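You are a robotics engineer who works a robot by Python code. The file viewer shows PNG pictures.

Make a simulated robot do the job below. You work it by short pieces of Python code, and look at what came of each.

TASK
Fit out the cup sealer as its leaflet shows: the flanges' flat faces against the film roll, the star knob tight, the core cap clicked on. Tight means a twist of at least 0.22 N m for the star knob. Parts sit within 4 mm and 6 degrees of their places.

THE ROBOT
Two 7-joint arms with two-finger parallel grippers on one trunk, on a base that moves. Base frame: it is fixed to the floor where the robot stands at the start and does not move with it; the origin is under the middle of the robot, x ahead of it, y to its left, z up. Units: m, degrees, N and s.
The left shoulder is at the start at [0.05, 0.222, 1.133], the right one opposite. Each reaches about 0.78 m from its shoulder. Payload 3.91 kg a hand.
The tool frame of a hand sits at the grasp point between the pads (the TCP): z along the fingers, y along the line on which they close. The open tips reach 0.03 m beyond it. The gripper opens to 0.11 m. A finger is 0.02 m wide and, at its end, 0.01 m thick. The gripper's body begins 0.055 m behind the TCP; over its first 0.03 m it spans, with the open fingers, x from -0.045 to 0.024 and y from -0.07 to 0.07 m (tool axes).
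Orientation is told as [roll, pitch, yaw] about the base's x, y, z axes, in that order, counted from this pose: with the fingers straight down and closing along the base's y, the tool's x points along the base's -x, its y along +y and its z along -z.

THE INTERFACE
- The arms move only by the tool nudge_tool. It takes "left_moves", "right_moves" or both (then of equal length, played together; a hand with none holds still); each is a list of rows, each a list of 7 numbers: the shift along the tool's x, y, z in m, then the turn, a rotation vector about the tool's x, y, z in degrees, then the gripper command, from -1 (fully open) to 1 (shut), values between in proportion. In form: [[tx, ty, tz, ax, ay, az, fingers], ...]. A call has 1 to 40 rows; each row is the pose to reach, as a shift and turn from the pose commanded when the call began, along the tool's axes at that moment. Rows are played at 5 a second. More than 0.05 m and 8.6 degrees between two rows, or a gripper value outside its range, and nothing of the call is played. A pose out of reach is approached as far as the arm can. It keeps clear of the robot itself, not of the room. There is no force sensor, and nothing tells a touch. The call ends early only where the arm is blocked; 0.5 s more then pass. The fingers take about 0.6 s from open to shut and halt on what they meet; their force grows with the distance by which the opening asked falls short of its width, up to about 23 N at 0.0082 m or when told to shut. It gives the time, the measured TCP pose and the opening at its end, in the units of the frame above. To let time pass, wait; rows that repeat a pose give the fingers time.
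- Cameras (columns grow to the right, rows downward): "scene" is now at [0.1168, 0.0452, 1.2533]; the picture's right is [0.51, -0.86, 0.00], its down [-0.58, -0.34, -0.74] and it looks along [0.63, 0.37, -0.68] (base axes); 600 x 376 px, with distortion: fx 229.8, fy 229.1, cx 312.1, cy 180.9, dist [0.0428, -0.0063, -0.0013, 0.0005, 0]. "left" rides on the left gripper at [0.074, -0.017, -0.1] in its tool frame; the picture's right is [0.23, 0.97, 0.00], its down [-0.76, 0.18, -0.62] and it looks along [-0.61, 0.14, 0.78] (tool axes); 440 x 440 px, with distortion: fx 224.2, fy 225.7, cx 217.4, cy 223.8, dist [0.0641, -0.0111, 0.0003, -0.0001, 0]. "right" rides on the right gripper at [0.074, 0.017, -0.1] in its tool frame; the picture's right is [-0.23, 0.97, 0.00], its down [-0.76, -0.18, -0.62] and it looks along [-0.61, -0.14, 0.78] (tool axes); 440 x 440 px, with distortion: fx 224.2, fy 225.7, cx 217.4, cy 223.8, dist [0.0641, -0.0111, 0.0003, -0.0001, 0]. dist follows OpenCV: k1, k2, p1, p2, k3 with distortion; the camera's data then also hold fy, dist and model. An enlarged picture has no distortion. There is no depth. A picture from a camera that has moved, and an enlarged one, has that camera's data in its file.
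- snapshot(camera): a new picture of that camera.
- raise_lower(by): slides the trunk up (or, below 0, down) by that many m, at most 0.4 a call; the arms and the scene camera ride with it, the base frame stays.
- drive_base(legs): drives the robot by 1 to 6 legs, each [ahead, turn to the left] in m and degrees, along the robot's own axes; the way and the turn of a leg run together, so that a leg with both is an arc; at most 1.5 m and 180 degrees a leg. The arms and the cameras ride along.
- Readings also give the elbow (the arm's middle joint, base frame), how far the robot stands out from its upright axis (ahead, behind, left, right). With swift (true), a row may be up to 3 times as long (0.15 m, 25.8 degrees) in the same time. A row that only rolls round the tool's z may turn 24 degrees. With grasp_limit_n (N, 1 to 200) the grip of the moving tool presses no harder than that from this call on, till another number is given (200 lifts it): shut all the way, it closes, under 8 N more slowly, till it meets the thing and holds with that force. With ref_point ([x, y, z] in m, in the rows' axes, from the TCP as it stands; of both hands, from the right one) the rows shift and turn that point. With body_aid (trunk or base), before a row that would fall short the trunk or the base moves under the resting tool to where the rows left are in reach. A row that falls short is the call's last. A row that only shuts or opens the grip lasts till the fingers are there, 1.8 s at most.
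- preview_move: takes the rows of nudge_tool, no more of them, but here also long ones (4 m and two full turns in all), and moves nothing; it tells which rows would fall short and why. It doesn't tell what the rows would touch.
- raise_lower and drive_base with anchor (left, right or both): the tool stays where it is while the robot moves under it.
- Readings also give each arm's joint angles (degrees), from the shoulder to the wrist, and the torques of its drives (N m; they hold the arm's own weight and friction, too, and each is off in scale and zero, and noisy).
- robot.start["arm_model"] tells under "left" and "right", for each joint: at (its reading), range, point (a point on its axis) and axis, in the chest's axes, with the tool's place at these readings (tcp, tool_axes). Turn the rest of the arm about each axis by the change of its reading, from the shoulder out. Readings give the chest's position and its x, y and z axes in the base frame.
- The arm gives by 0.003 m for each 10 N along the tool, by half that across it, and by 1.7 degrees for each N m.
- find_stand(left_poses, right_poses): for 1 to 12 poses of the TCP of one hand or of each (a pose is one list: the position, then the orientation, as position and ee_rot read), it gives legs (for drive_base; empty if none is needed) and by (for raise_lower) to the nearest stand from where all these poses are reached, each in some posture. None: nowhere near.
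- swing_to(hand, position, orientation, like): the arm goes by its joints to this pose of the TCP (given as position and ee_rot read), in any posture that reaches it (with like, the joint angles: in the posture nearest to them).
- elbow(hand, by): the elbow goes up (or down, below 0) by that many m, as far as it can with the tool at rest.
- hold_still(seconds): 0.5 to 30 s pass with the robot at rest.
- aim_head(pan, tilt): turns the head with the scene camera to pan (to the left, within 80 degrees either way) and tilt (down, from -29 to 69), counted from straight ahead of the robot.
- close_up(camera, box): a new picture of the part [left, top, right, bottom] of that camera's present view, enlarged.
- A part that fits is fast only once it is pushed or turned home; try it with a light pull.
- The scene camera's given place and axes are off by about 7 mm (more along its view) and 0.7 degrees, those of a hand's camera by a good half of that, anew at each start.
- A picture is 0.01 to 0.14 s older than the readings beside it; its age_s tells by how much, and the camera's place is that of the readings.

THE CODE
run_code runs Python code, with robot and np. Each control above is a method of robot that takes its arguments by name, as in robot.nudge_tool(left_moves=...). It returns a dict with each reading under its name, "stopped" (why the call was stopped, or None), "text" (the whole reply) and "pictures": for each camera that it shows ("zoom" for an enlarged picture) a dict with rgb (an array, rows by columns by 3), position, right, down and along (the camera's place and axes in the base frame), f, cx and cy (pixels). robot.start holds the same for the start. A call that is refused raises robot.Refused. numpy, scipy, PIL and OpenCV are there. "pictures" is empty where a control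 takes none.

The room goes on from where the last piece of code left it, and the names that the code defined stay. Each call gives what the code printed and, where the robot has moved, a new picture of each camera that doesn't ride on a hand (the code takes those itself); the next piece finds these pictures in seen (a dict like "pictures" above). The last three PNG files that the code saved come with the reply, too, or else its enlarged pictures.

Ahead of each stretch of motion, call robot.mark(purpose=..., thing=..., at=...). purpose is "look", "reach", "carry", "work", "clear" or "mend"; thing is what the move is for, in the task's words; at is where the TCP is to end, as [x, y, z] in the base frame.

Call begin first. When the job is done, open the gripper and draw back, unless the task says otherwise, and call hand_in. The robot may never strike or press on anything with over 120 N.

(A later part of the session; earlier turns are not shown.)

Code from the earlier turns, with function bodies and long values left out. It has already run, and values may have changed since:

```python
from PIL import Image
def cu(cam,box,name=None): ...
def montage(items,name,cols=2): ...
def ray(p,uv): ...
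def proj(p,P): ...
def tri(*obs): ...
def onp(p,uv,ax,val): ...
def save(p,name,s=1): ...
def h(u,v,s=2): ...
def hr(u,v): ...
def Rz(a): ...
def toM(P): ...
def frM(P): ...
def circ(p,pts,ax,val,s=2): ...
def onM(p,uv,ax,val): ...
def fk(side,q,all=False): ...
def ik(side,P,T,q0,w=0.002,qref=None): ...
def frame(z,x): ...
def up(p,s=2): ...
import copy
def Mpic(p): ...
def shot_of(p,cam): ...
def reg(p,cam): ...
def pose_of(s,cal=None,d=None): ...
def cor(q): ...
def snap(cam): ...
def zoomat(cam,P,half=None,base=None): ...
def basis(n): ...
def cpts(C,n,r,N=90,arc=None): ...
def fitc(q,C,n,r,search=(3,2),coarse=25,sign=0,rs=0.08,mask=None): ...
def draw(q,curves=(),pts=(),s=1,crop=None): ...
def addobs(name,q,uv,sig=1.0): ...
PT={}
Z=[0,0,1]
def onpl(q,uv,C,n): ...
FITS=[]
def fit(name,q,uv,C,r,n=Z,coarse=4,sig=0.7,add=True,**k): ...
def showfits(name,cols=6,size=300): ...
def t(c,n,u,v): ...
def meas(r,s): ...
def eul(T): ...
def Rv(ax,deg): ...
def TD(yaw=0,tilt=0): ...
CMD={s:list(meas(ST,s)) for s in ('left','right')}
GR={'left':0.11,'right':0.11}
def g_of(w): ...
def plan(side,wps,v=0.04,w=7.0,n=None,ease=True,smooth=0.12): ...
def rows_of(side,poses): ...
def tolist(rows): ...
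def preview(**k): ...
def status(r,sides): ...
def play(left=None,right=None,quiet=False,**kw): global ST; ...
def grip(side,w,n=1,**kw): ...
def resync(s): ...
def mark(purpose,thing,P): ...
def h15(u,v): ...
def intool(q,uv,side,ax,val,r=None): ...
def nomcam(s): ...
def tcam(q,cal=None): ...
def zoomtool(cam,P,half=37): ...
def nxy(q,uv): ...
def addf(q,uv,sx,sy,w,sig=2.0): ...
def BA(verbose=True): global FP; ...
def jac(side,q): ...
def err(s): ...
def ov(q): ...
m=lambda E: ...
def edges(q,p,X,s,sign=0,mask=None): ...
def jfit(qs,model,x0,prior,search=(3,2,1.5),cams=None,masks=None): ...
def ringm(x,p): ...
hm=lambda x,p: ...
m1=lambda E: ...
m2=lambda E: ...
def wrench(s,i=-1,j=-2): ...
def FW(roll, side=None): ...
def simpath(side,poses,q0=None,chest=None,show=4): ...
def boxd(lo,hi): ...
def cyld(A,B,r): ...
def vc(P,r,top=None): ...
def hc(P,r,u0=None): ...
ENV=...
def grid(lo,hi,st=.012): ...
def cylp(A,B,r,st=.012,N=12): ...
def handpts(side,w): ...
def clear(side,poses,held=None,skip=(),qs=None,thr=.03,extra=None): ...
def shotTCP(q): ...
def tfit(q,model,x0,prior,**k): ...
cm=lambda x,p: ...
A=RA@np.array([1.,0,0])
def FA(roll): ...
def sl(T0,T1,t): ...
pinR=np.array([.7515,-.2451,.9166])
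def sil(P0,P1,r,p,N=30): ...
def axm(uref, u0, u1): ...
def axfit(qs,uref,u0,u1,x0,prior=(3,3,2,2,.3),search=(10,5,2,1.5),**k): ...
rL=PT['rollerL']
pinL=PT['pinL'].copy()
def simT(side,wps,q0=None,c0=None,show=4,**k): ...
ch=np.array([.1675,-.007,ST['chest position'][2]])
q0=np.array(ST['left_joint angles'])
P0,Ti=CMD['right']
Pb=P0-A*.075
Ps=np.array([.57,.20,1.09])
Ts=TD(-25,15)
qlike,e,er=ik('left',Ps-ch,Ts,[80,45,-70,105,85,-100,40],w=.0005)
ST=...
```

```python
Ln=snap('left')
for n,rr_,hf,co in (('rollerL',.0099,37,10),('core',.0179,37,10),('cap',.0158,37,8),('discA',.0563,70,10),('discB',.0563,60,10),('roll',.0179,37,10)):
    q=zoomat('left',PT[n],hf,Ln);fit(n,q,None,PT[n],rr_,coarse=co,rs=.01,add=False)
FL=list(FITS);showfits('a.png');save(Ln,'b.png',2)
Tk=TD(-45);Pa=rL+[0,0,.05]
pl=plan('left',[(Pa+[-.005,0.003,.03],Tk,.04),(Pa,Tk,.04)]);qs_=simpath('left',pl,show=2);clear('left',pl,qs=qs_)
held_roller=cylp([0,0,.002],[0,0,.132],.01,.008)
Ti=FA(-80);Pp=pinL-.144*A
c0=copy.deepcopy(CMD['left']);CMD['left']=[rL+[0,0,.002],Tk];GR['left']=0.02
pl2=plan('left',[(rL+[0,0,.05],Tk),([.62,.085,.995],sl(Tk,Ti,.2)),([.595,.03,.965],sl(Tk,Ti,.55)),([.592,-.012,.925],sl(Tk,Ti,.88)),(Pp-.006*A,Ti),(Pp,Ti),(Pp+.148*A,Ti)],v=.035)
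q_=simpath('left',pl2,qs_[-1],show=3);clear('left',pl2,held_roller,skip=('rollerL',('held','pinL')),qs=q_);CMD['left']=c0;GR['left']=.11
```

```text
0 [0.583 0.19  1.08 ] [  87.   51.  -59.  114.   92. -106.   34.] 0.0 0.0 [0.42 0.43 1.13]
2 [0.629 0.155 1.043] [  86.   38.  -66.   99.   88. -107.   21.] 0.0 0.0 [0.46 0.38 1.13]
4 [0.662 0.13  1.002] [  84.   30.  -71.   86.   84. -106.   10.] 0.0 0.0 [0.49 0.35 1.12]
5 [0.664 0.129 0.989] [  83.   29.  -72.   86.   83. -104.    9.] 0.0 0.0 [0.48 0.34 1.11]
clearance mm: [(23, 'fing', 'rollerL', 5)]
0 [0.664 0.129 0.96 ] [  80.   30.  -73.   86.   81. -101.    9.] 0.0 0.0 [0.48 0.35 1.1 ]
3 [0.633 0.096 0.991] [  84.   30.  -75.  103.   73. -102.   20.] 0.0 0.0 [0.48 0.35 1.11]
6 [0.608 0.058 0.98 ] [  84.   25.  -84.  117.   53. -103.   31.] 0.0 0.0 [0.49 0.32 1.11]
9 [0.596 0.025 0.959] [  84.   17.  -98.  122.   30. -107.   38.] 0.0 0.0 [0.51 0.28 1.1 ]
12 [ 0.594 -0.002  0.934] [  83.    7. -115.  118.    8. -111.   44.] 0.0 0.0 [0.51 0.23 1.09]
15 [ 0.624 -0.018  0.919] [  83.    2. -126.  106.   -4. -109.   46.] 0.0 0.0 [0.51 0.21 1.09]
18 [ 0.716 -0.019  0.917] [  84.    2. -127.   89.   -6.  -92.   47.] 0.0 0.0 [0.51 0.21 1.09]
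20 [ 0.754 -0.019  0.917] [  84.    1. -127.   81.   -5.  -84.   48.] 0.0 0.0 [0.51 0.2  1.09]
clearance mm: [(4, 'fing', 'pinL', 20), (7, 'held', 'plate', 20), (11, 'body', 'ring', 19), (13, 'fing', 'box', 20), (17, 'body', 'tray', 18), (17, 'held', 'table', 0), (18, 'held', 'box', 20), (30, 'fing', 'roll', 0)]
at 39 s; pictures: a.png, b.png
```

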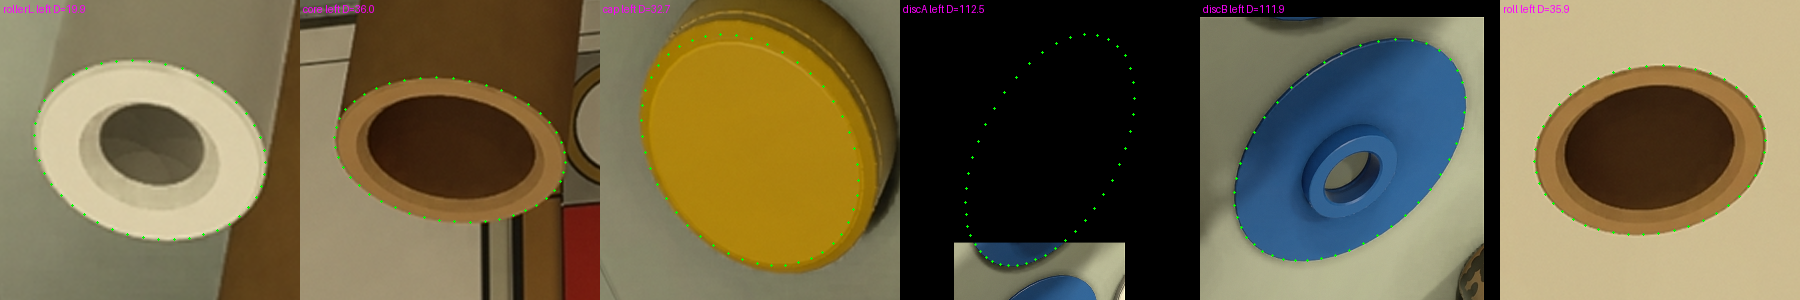

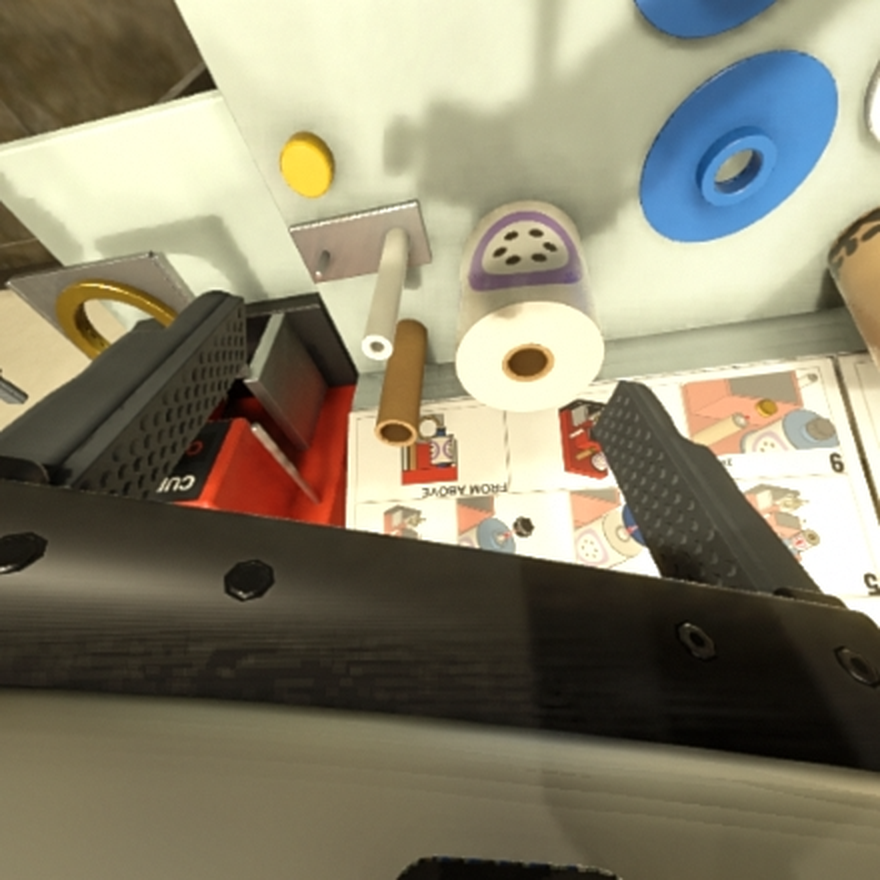

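```python
for f in FL:
    if f['name'] in ('rollerL','core','discB','roll'):addobs(f['name'],f['q'],f['uv'],1.)
BA(['rollerL','roll','discA','discB','core'])
rL=PT['rollerL'];Pa=rL+[0,0,.05]
pl=plan('left',[(Pa+[-.005,0.003,.03],Tk,.04),(Pa,Tk,.04)])
mark('reach','roller',Pa);r=play(left=pl)
Ln=snap('left');q1=zoomat('left',rL,45,Ln)
f=fit('rollerL',q1,None,rL,.0099,coarse=20,rs=.01,sig=1.)
q2=zoomat('left',PT['cap'],37,Ln);fit('cap',q2,None,PT['cap'],.0158,coarse=8,rs=.003,sig=1.5,add=False)
q3=zoomat('left',PT['pinL']+A*.05,55,Ln);q4=zoomat('left',PT['studL']+A*.05,50,Ln)
showfits('a.png');montage([up(Ln),up(q3)],'b.png')
```

```text
rms 0.43 0.85 shot rms 0.41 finger [0.0097 0.0009 0.0291] outliers []
scene [ 0.4  0.9 13.1] [-0.02  0.17 -0.24] sd [1.  1.3 1. ] [0.14 0.11 0.1 ]
left [-0.2  2.  10.3] [-0.08 -0.11 -0.03] sd [0.3 0.5 0.6] [0.11 0.11 0.08]
right [ 3.3 -0.9  0.7] [ 0.11 -0.15  0.25] sd [0.3 0.5 0.7] [0.1  0.1  0.08]
rollerL [0.6644 0.1291 0.9388] [0.7 0.4 0.9]
roll [0.7061 0.2239 0.9256] [0.9 0.5 1. ]
discA [0.5325 0.3404 0.8045] [0.8 0.7 1.4]
discB [0.6593 0.3676 0.804 ] [0.9 0.8 1.3]
core [0.7624 0.1119 0.9305] [0.9 0.5 0.9]
left at [0.6632 0.1293 0.9903] err mm [-1.2  0.2  1.5] deg [ 0.1  0.1 -0.2] w 0.04 
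  q [87.4, 30.2, -78.1, 85.4, 86.9, -100.6, 9.5] tau [18.8, 0.12, 3.91, 0.94, -0.08, 0.02, 0.05] elbow [0.48 0.35 1.13]
t 40.3 stopped None chest z 1.138
at 40 s; pictures: scene, a.png, b.png
```

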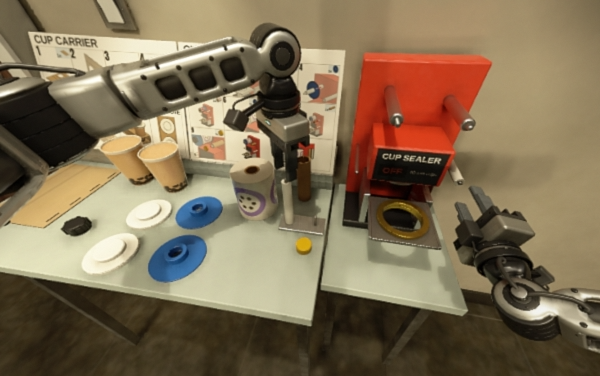

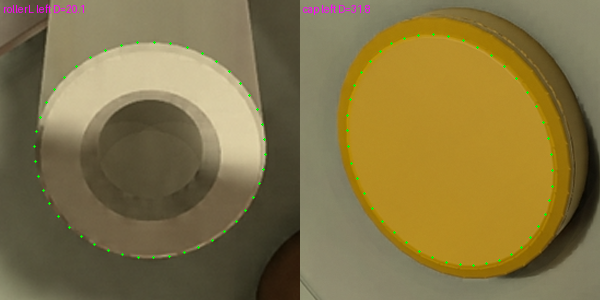

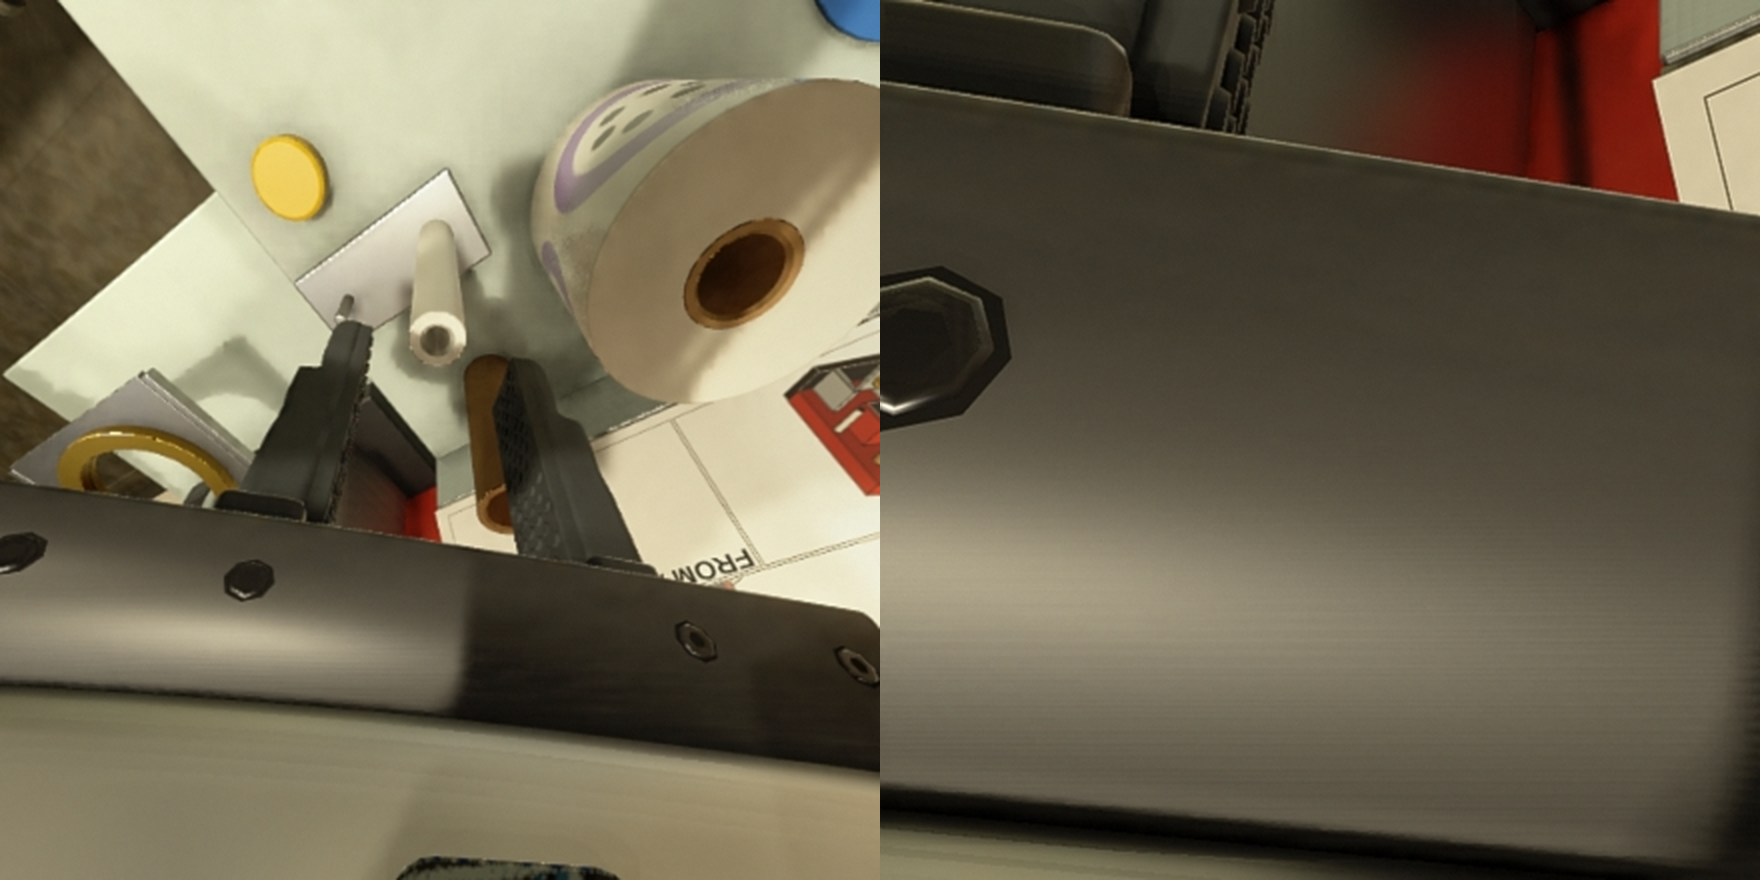

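```python
q5=zoomat('left',PT['roll'],45,Ln);fit('roll',q5,None,PT['roll'],.0179,coarse=12,rs=.01,sig=1.);FITS.clear()
addobs('cap',q2,fitc(q2,PT['cap'],Z,.0158,coarse=8,rs=.003)['uv'],1.5)
BA(['rollerL','roll'])
def inhand(q,uv,z):
    o,d=ray(tcam(q),uv);return o+d*(z-o[2])/d[2]
Pe,Te=shotTCP(q1);rt=Te.T@(PT['rollerL']-Pe);print(rt,Pe-CMD['left'][0])
Pg=CMD['left'][0]+Tk@(rt-[0,0,.002])
mark('reach','roller',Pg)
r=play(left=plan('left',[(Pg,Tk,.036)],v=.022))
q1=zoomtool('left',[0,0,.02],60)
x,e=tfit(q1,cm,[0,0,2,10],[5,5,5,.05],search=(14,6,3,1.5));print(x,e)
Image.fromarray(draw(q1,[proj(tcam(q1),cm(x,0)[0])],s=2)).save('a.png')
if np.linalg.norm(err('left'))<.004 and e<.5 and abs(x[0])<3 and abs(x[1])<3:
    r=grip('left',0.0)
```

```text
rms 0.45 0.87 shot rms 0.44 finger [0.0097 0.0008 0.0292] outliers []
scene [ 0.6  1.1 13.3] [ 0.03  0.14 -0.24] sd [1.  1.3 1. ] [0.14 0.11 0.1 ]
left [-0.4  1.8 10.5] [-0.11 -0.05 -0.  ] sd [0.3 0.5 0.6] [0.1  0.1  0.08]
right [ 3.2 -1.   0.9] [ 0.1  -0.11  0.26] sd [0.3 0.5 0.7] [0.1  0.09 0.08]
rollerL [0.6652 0.1295 0.9383] [0.6 0.4 0.8]
roll [0.7069 0.2244 0.9254] [0.8 0.5 0.9]
[-0.0002  0.0002  0.0515] [0.0007 0.0002 0.0011]
left at [0.6641 0.1293 0.9397] err mm [-0.6  0.2  0.4] deg [ 0.1  0.1 -0.2] w 0.0366 
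  q [82.1, 30.7, -80.0, 86.2, 82.8, -95.7, 9.4] tau [19.73, -0.88, 3.81, 0.84, 0.05, 0.0, 0.01] elbow [0.48 0.35 1.1 ]
t 41.4 stopped None chest z 1.138
[-0.7923  0.4746  1.3509 10.    ] 0.15201009718587097
left at [0.6642 0.1293 0.9399] err mm [-0.5  0.2  0.6] deg [ 0.1  0.1 -0.2] w 0.0188 
  q [82.1, 30.7, -79.9, 86.2, 82.8, -95.7, 9.4] tau [19.4, -0.38, 3.86, 1.41, 0.13, -0.11, 0.05] elbow [0.48 0.35 1.1 ]
t 42.0 stopped None chest z 1.138
at 42 s; pictures: scene, a.png
```

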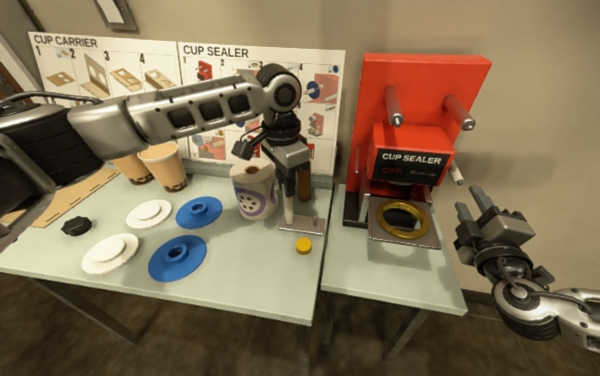

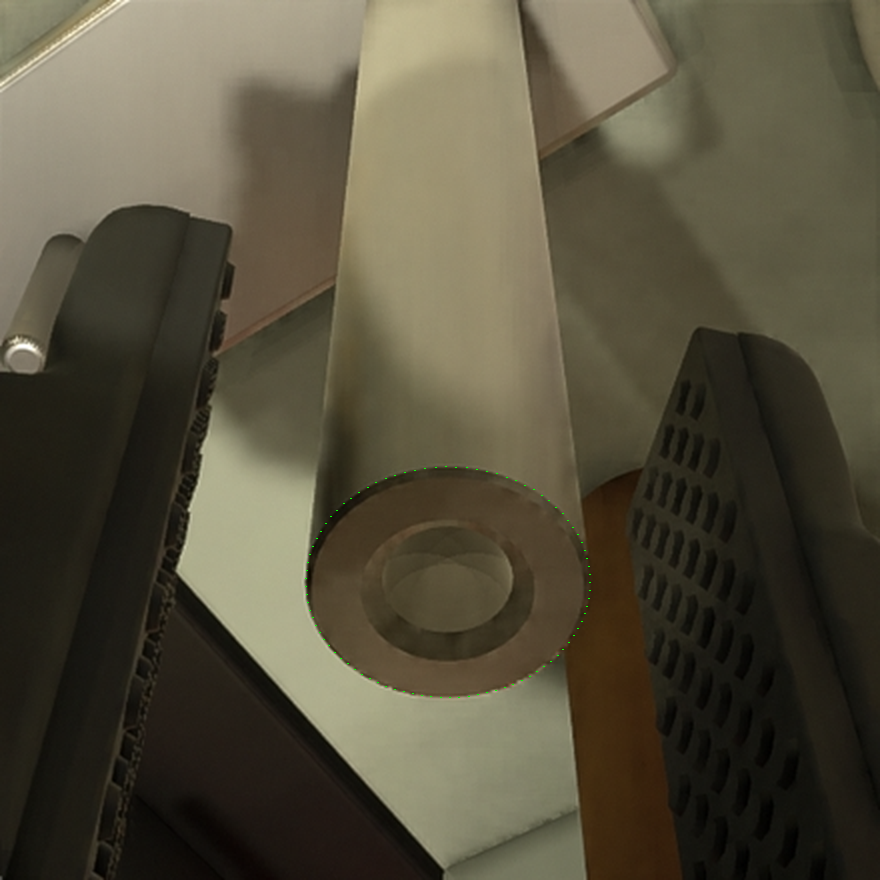

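```python
del ENV['rollerL'];ENV['peg1']=vc([.6644,.0652,.839],.004);ENV['peg2']=vc([.665,.1295,.839],.004);ENV['rack']=boxd([.64,.04,.8],[.69,.155,.809])
def planfrom(side,start,wps,**k):
    old=copy.deepcopy(CMD[side]);g=GR[side];CMD[side]=[start[0],start[1]];GR[side]=start[2]
    pl=plan(side,wps,**k);CMD[side]=old;GR[side]=g;return pl
rt=np.array([-.0008,0,.1315]);held_roller=cylp([0,0,.002],rt,.01,.008)
Ti=FA(-80);Pp=pinL-.012*A-Ti@rt;P0=CMD['left'][0]
pl=[(P0+[0,0,d],Tk,0.0) for d in (.01,.028,.048)]
pl+=planfrom('left',pl[-1],[(P0+[-.01,-.01,.062],sl(Tk,Ti,.05)),([.62,.085,1.0],sl(Tk,Ti,.22)),([.597,.03,.972],sl(Tk,Ti,.55)),([.594,-.012,.927],sl(Tk,Ti,.88)),(Pp-.006*A,Ti),(Pp,Ti)],v=.035)
q_=simpath('left',pl,show=0);clear('left',pl,held_roller,skip=(('held','peg2'),),qs=q_);rr=preview(left=pl)
if 'every row' in rr['text']:
    mark('carry','roller',Pp);r=play(left=pl)
    Ln=snap('left');q1=zoomtool('left',[0,0,.14]);s5=zoomat('scene',pinL)
    xp,e,cp=axfit([q1,s5],.7497,.775,.87,[-18.9,916.6,.45,0,4],prior=(3,3,.3,.3,.3),search=(10,5,2,1.5),masks=[lambda E:E[:,1]<180,None]);print('pin',xp,e)
    xr,e,cr=axfit([q1,s5],.7497,.67,.73,[-18.9,916.6,.45,0,10],search=(14,6,2,1.5));print('roller',xr,e)
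    montage([draw(q1,cp[0]+cr[0],s=2),draw(s5,cp[1]+cr[1],s=1.46),up(Ln)],'a.png')
```

```text
clearance mm: [(4, 'held', 'rack', 0), (11, 'held', 'table', 0), (15, 'held', 'pinL', 18)]
every row is in reach
left at [ 0.6068 -0.0193  0.917 ] err mm [ 0.6 -0.   0.5] deg [0.1 0.2 0.1] w 0.0189 
  q [85.4, -3.5, -132.0, 107.8, -0.5, -113.8, 51.6] tau [16.3, -0.75, 2.93, 1.15, -0.89, -0.69, 0.07] elbow [0.51 0.18 1.1 ]
t 46.3 stopped None chest z 1.134
pin [-16.6643 914.5285   0.3652  -0.0465   3.8789] 0.14832647274180055
roller [-18.1659 916.9766   0.518   -0.0949   9.9858] 0.15674296275119676
at 46 s; pictures: scene, a.png
```

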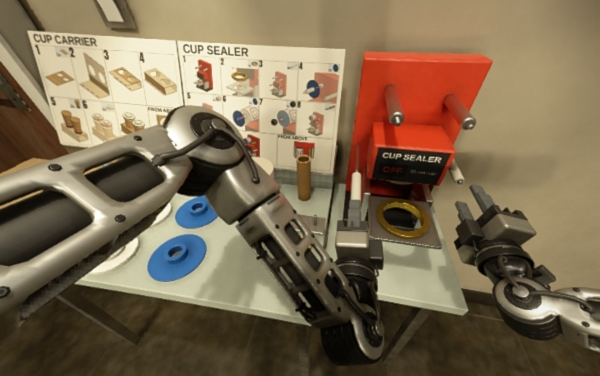

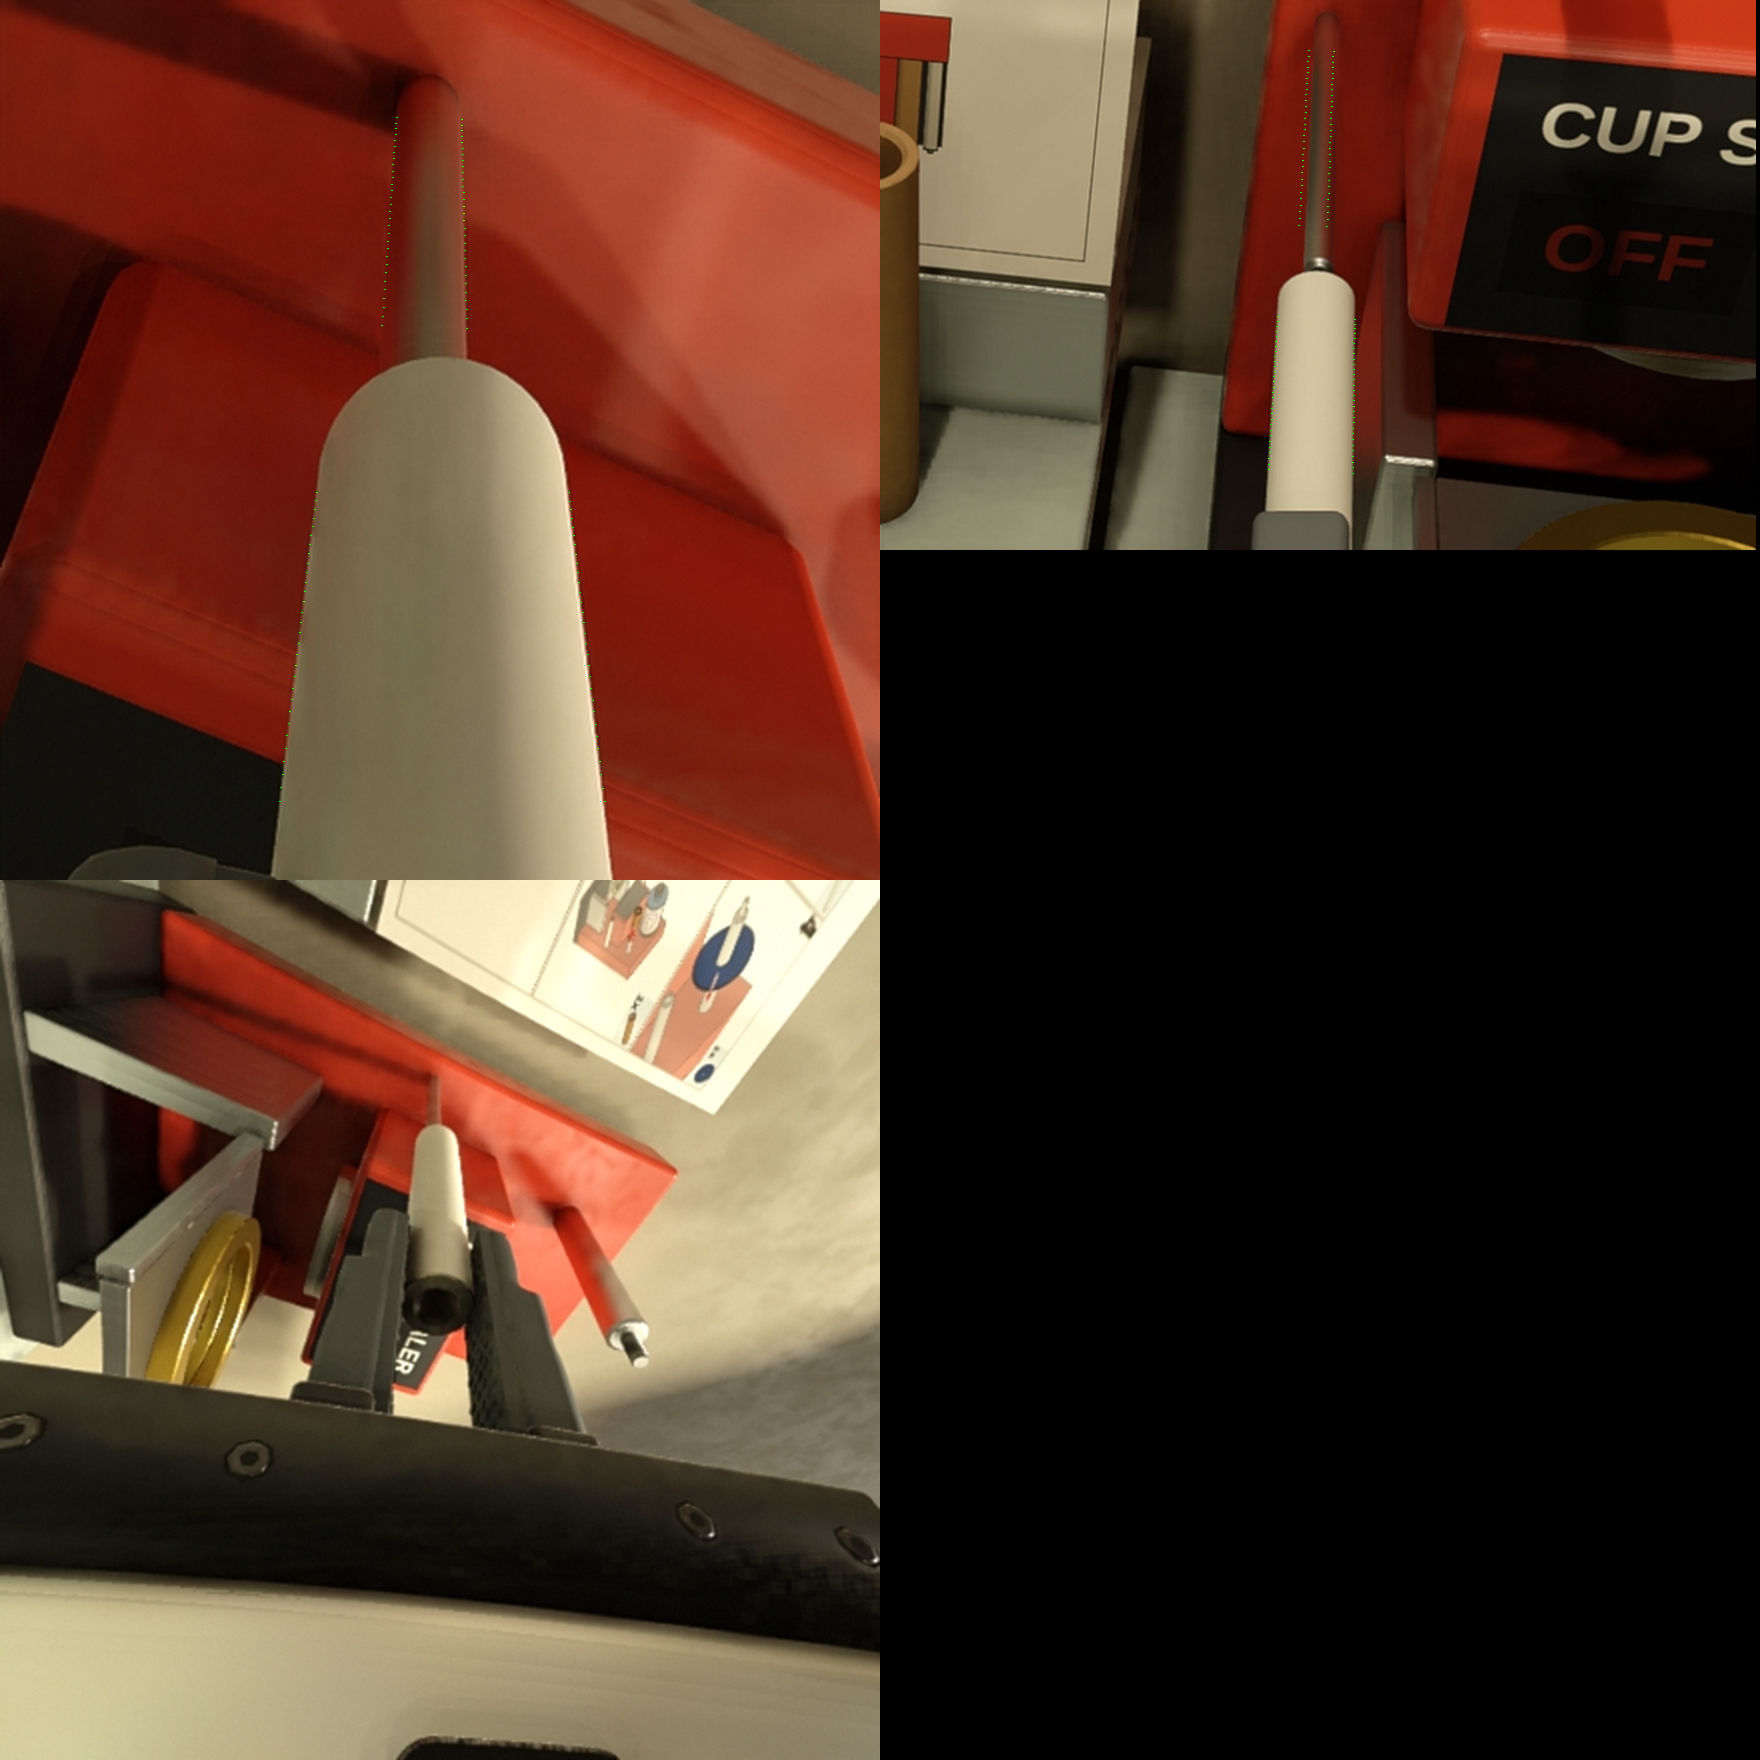

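```python
def plane_of(q,uv1,uv2):
    o,d1=ray(cor(q),uv1);_,d2=ray(cor(q),uv2);n=np.cross(d1,d2);return o,n/np.linalg.norm(n)
xp,e,cp=axfit([q1,s5],.7497,.755,.87,[-18.3,914.8,.45,0,4],prior=(3,3,.2,.2,.1),search=(2,1.5,1),masks=[lambda E:E[:,1]<175,None]);print('pin',xp,e,'roller',xr)
print(onpl(s5,h(1319-880,262,1.46),[.7517,0,0],[1,0,0]))
qa=zoomat('left',PT['studL']+A*.05,50,Ln);qa2=zoomat('left',PT['studL'],37,Ln);sa=zoomat('scene',PT['studL']+A*.05);qb=zoomat('left',PT['trayFL'],37,Ln);qc=zoomat('left',PT['cheekLL'],37,Ln)
montage([draw(q1,cp[0]+cr[0],s=2),draw(s5,cp[1]+cr[1],s=1.46),up(qa),up(sa,1.46)],'a.png');montage([up(qb),up(qc)],'b.png')
```

```text
pin [-18.6257 915.2822   0.4822  -0.0804   4.0204] 0.21800198402342202 roller [-18.1659 916.9766   0.518   -0.0949   9.9858]
[ 0.7517 -0.0184  0.9194]
at 46 s; pictures: a.png, b.png
```

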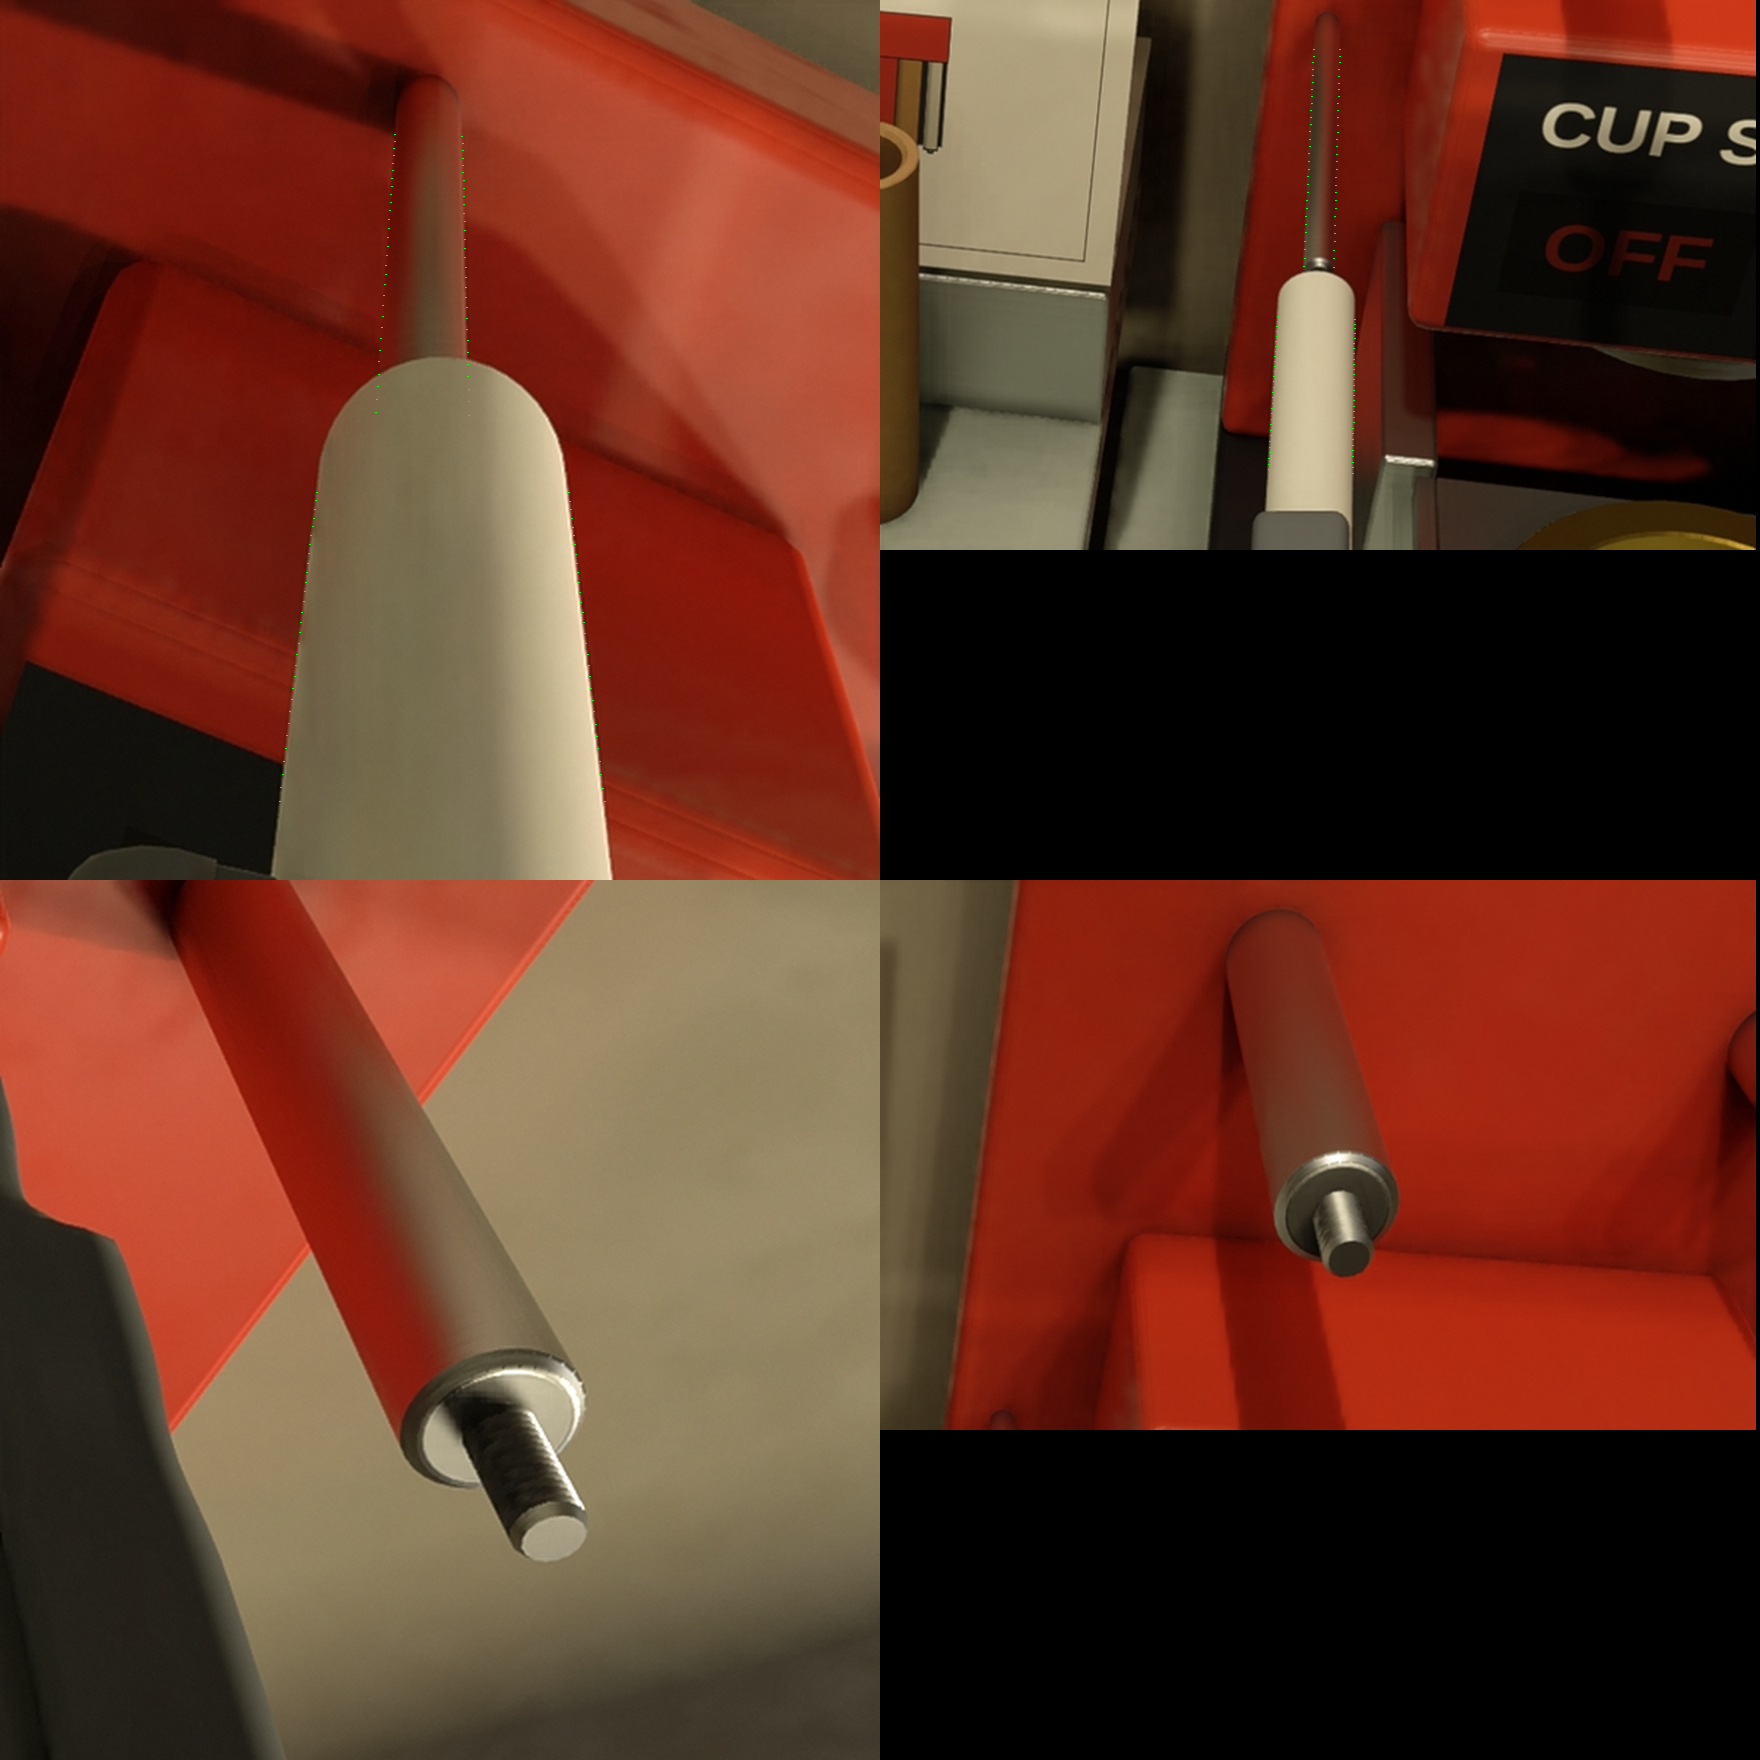

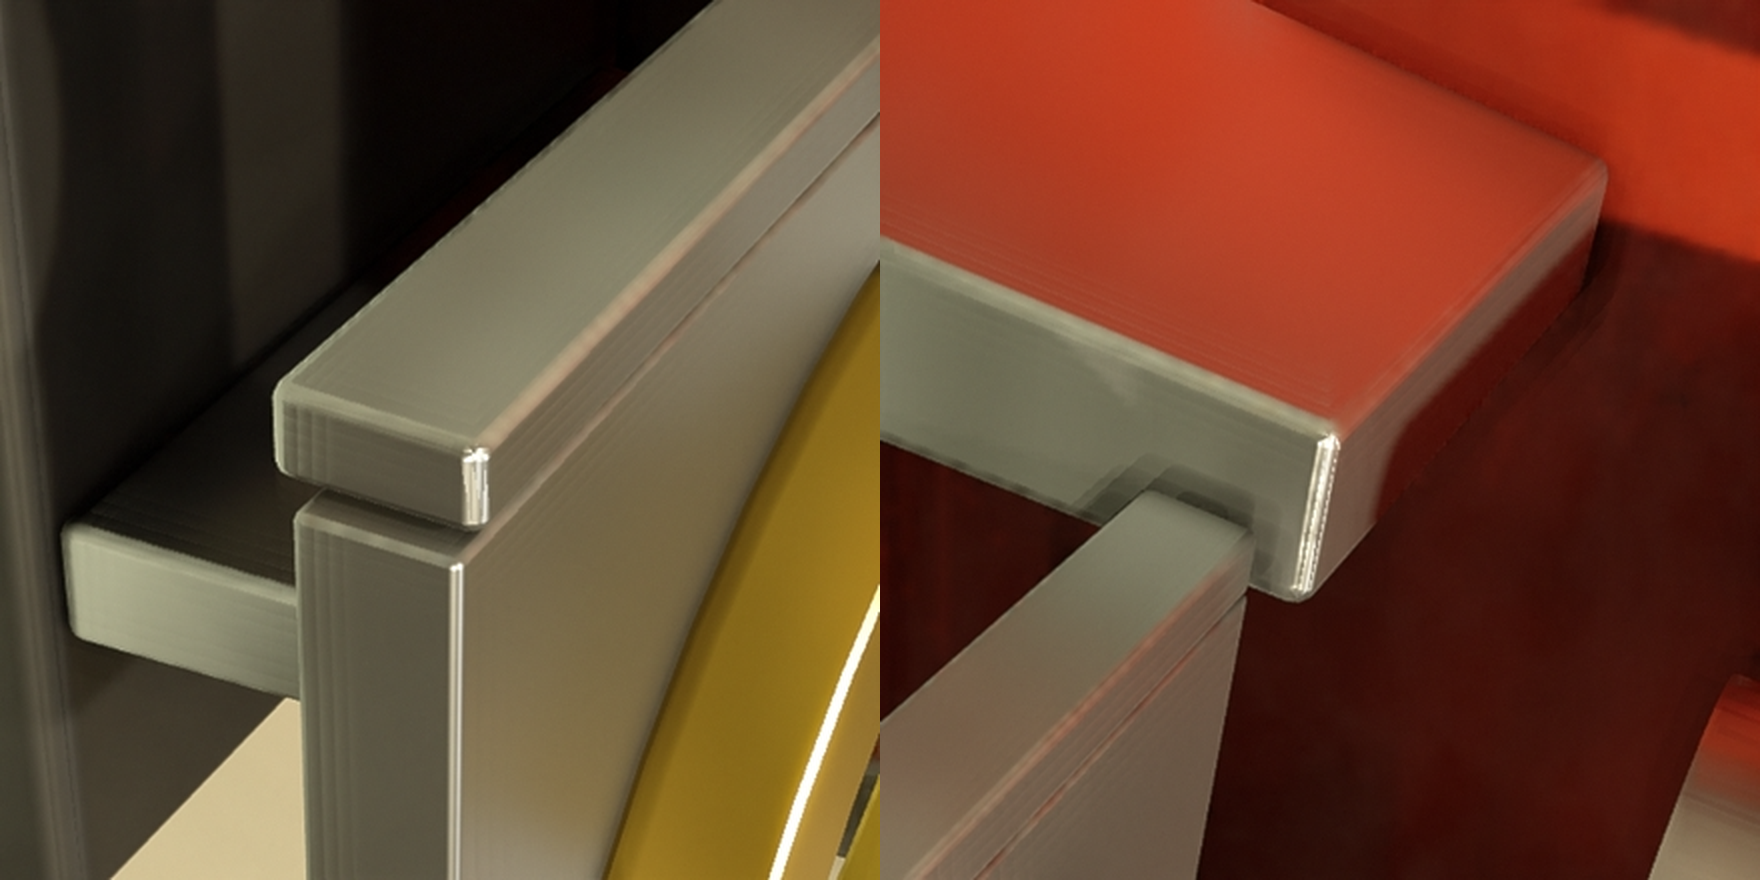

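```python
addobs('studL',qa,h(554,1538-880),1.);addobs('studL',sa,h(1349-880,1258-880,1.46),1.)
addobs('spLe',qa,h(498,1426-880),2.);addobs('spLe',sa,h(1337-880,1210-880,1.46),1.5)
addobs('trayFL',qb,h(478,449),3);addobs('cheekLL',qc,h(1330-880,434),3);addobs('cheekLL',s5,h(1386-880,460,1.46),1.5)
addobs('pinLb',q1,h(428,104),2.)
BA(['studL','spLe','pinL','pinLb'])
P0=CMD['left'][0]+[0,(xp[0]-xr[0])*1e-3,(xp[1]-xr[1])*1e-3]
mark('carry','roller',P0+A*.035)
r=play(left=plan('left',[(P0+A*.004,Ti),(P0+A*.035,Ti)],v=.007,smooth=.05));print(wrench('left').round(1))
q1=zoomtool('left',[0,0,.14]);s5=zoomat('scene',pinL);montage([up(q1),up(s5,1.46)],'a.png')
```

```text
rms 0.46 0.87 shot rms 0.43 finger [0.0097 0.0008 0.0288] outliers [('trayFL', 0, [0.7, -3.3])]
scene [ 0.8  1.5 13.1] [ 0.1   0.11 -0.21] sd [0.9 1.2 0.9] [0.13 0.1  0.09]
left [-0.4  2.  10.1] [-0.15 -0.05  0.  ] sd [0.3 0.4 0.5] [0.1  0.1  0.07]
right [ 3.2 -0.8  0.5] [ 0.12 -0.11  0.25] sd [0.3 0.5 0.6] [0.1  0.09 0.08]
studL [ 0.7035 -0.0723  1.0658] [0.7 0.5 0.7]
spLe [ 0.7261 -0.0721  1.066 ] [1.  0.6 0.8]
pinL [ 0.7506 -0.0187  0.9174] [1.3 0.5 1.3]
pinLb [ 0.8891 -0.0178  0.915 ] [1.6 0.6 0.9]
left at [ 0.6413 -0.0203  0.9141] err mm [ 0.1 -0.9 -0.7] deg [ 0.2 -0.1 -0.1] w 0.0189 
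  q [81.6, 1.5, -127.4, 102.2, -7.8, -106.4, 45.4] tau [16.93, -0.9, 3.06, 0.63, -1.2, -0.56, 0.05] elbow [0.51 0.21 1.09]
t 48.0 stopped None chest z 1.1367
[-2.1  1.2  0.3 -0.   0.3  0.1]
at 48 s; pictures: scene, a.png
```

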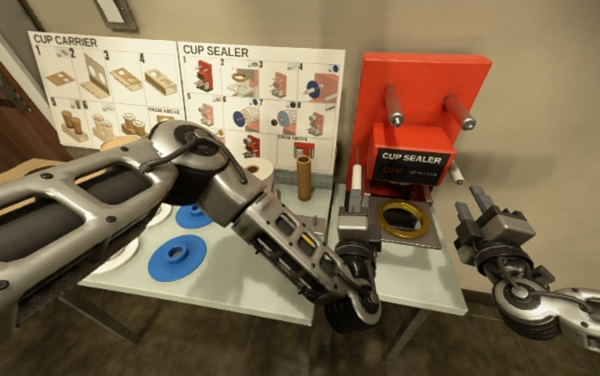

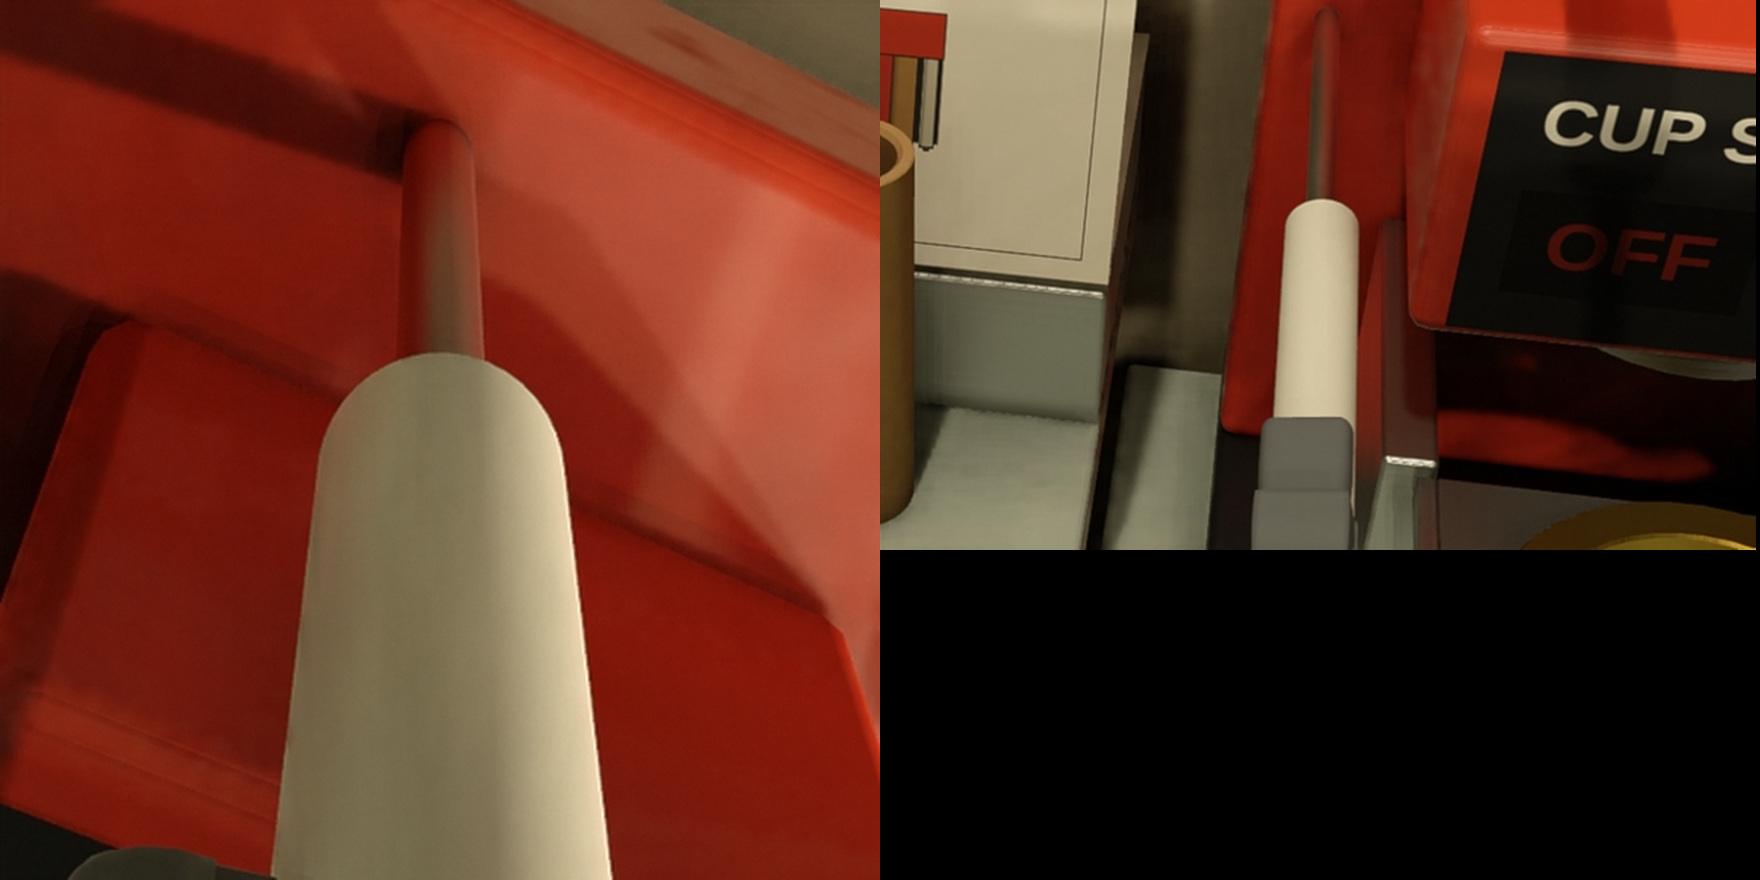

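```python
P0=CMD['left'][0];Pe=P0+A*.1165
mark('work','roller',Pe)
pl=[(P0+A*d,Ti,0.0) for d in (.01,.028,.048,.068,.087,.1,.109,.1135,.1165)]
r=play(left=pl);print(wrench('left').round(1))
q1=zoomtool('left',[0,0,.13]);q2=zoomtool('left',[0,0,.0]);s5=zoomat('scene',pinL+A*.07);montage([up(q1),up(q2),up(s5,1.46)],'a.png')
```

```text
left at [ 0.7559 -0.0185  0.9147] err mm [-1.8  0.  -0.1] deg [ 0.3 -0.2 -0. ] w 0.0189 
  q [82.3, 1.4, -125.1, 79.9, -7.0, -83.6, 46.1] tau [20.25, -1.93, 3.57, -2.23, -1.39, -0.24, -0.02] elbow [0.51 0.21 1.09]
t 50.0 stopped None chest z 1.1342
[-13.3   8.7   1.1  -0.1   0.2  -1.2]
at 50 s; pictures: scene, a.png
```

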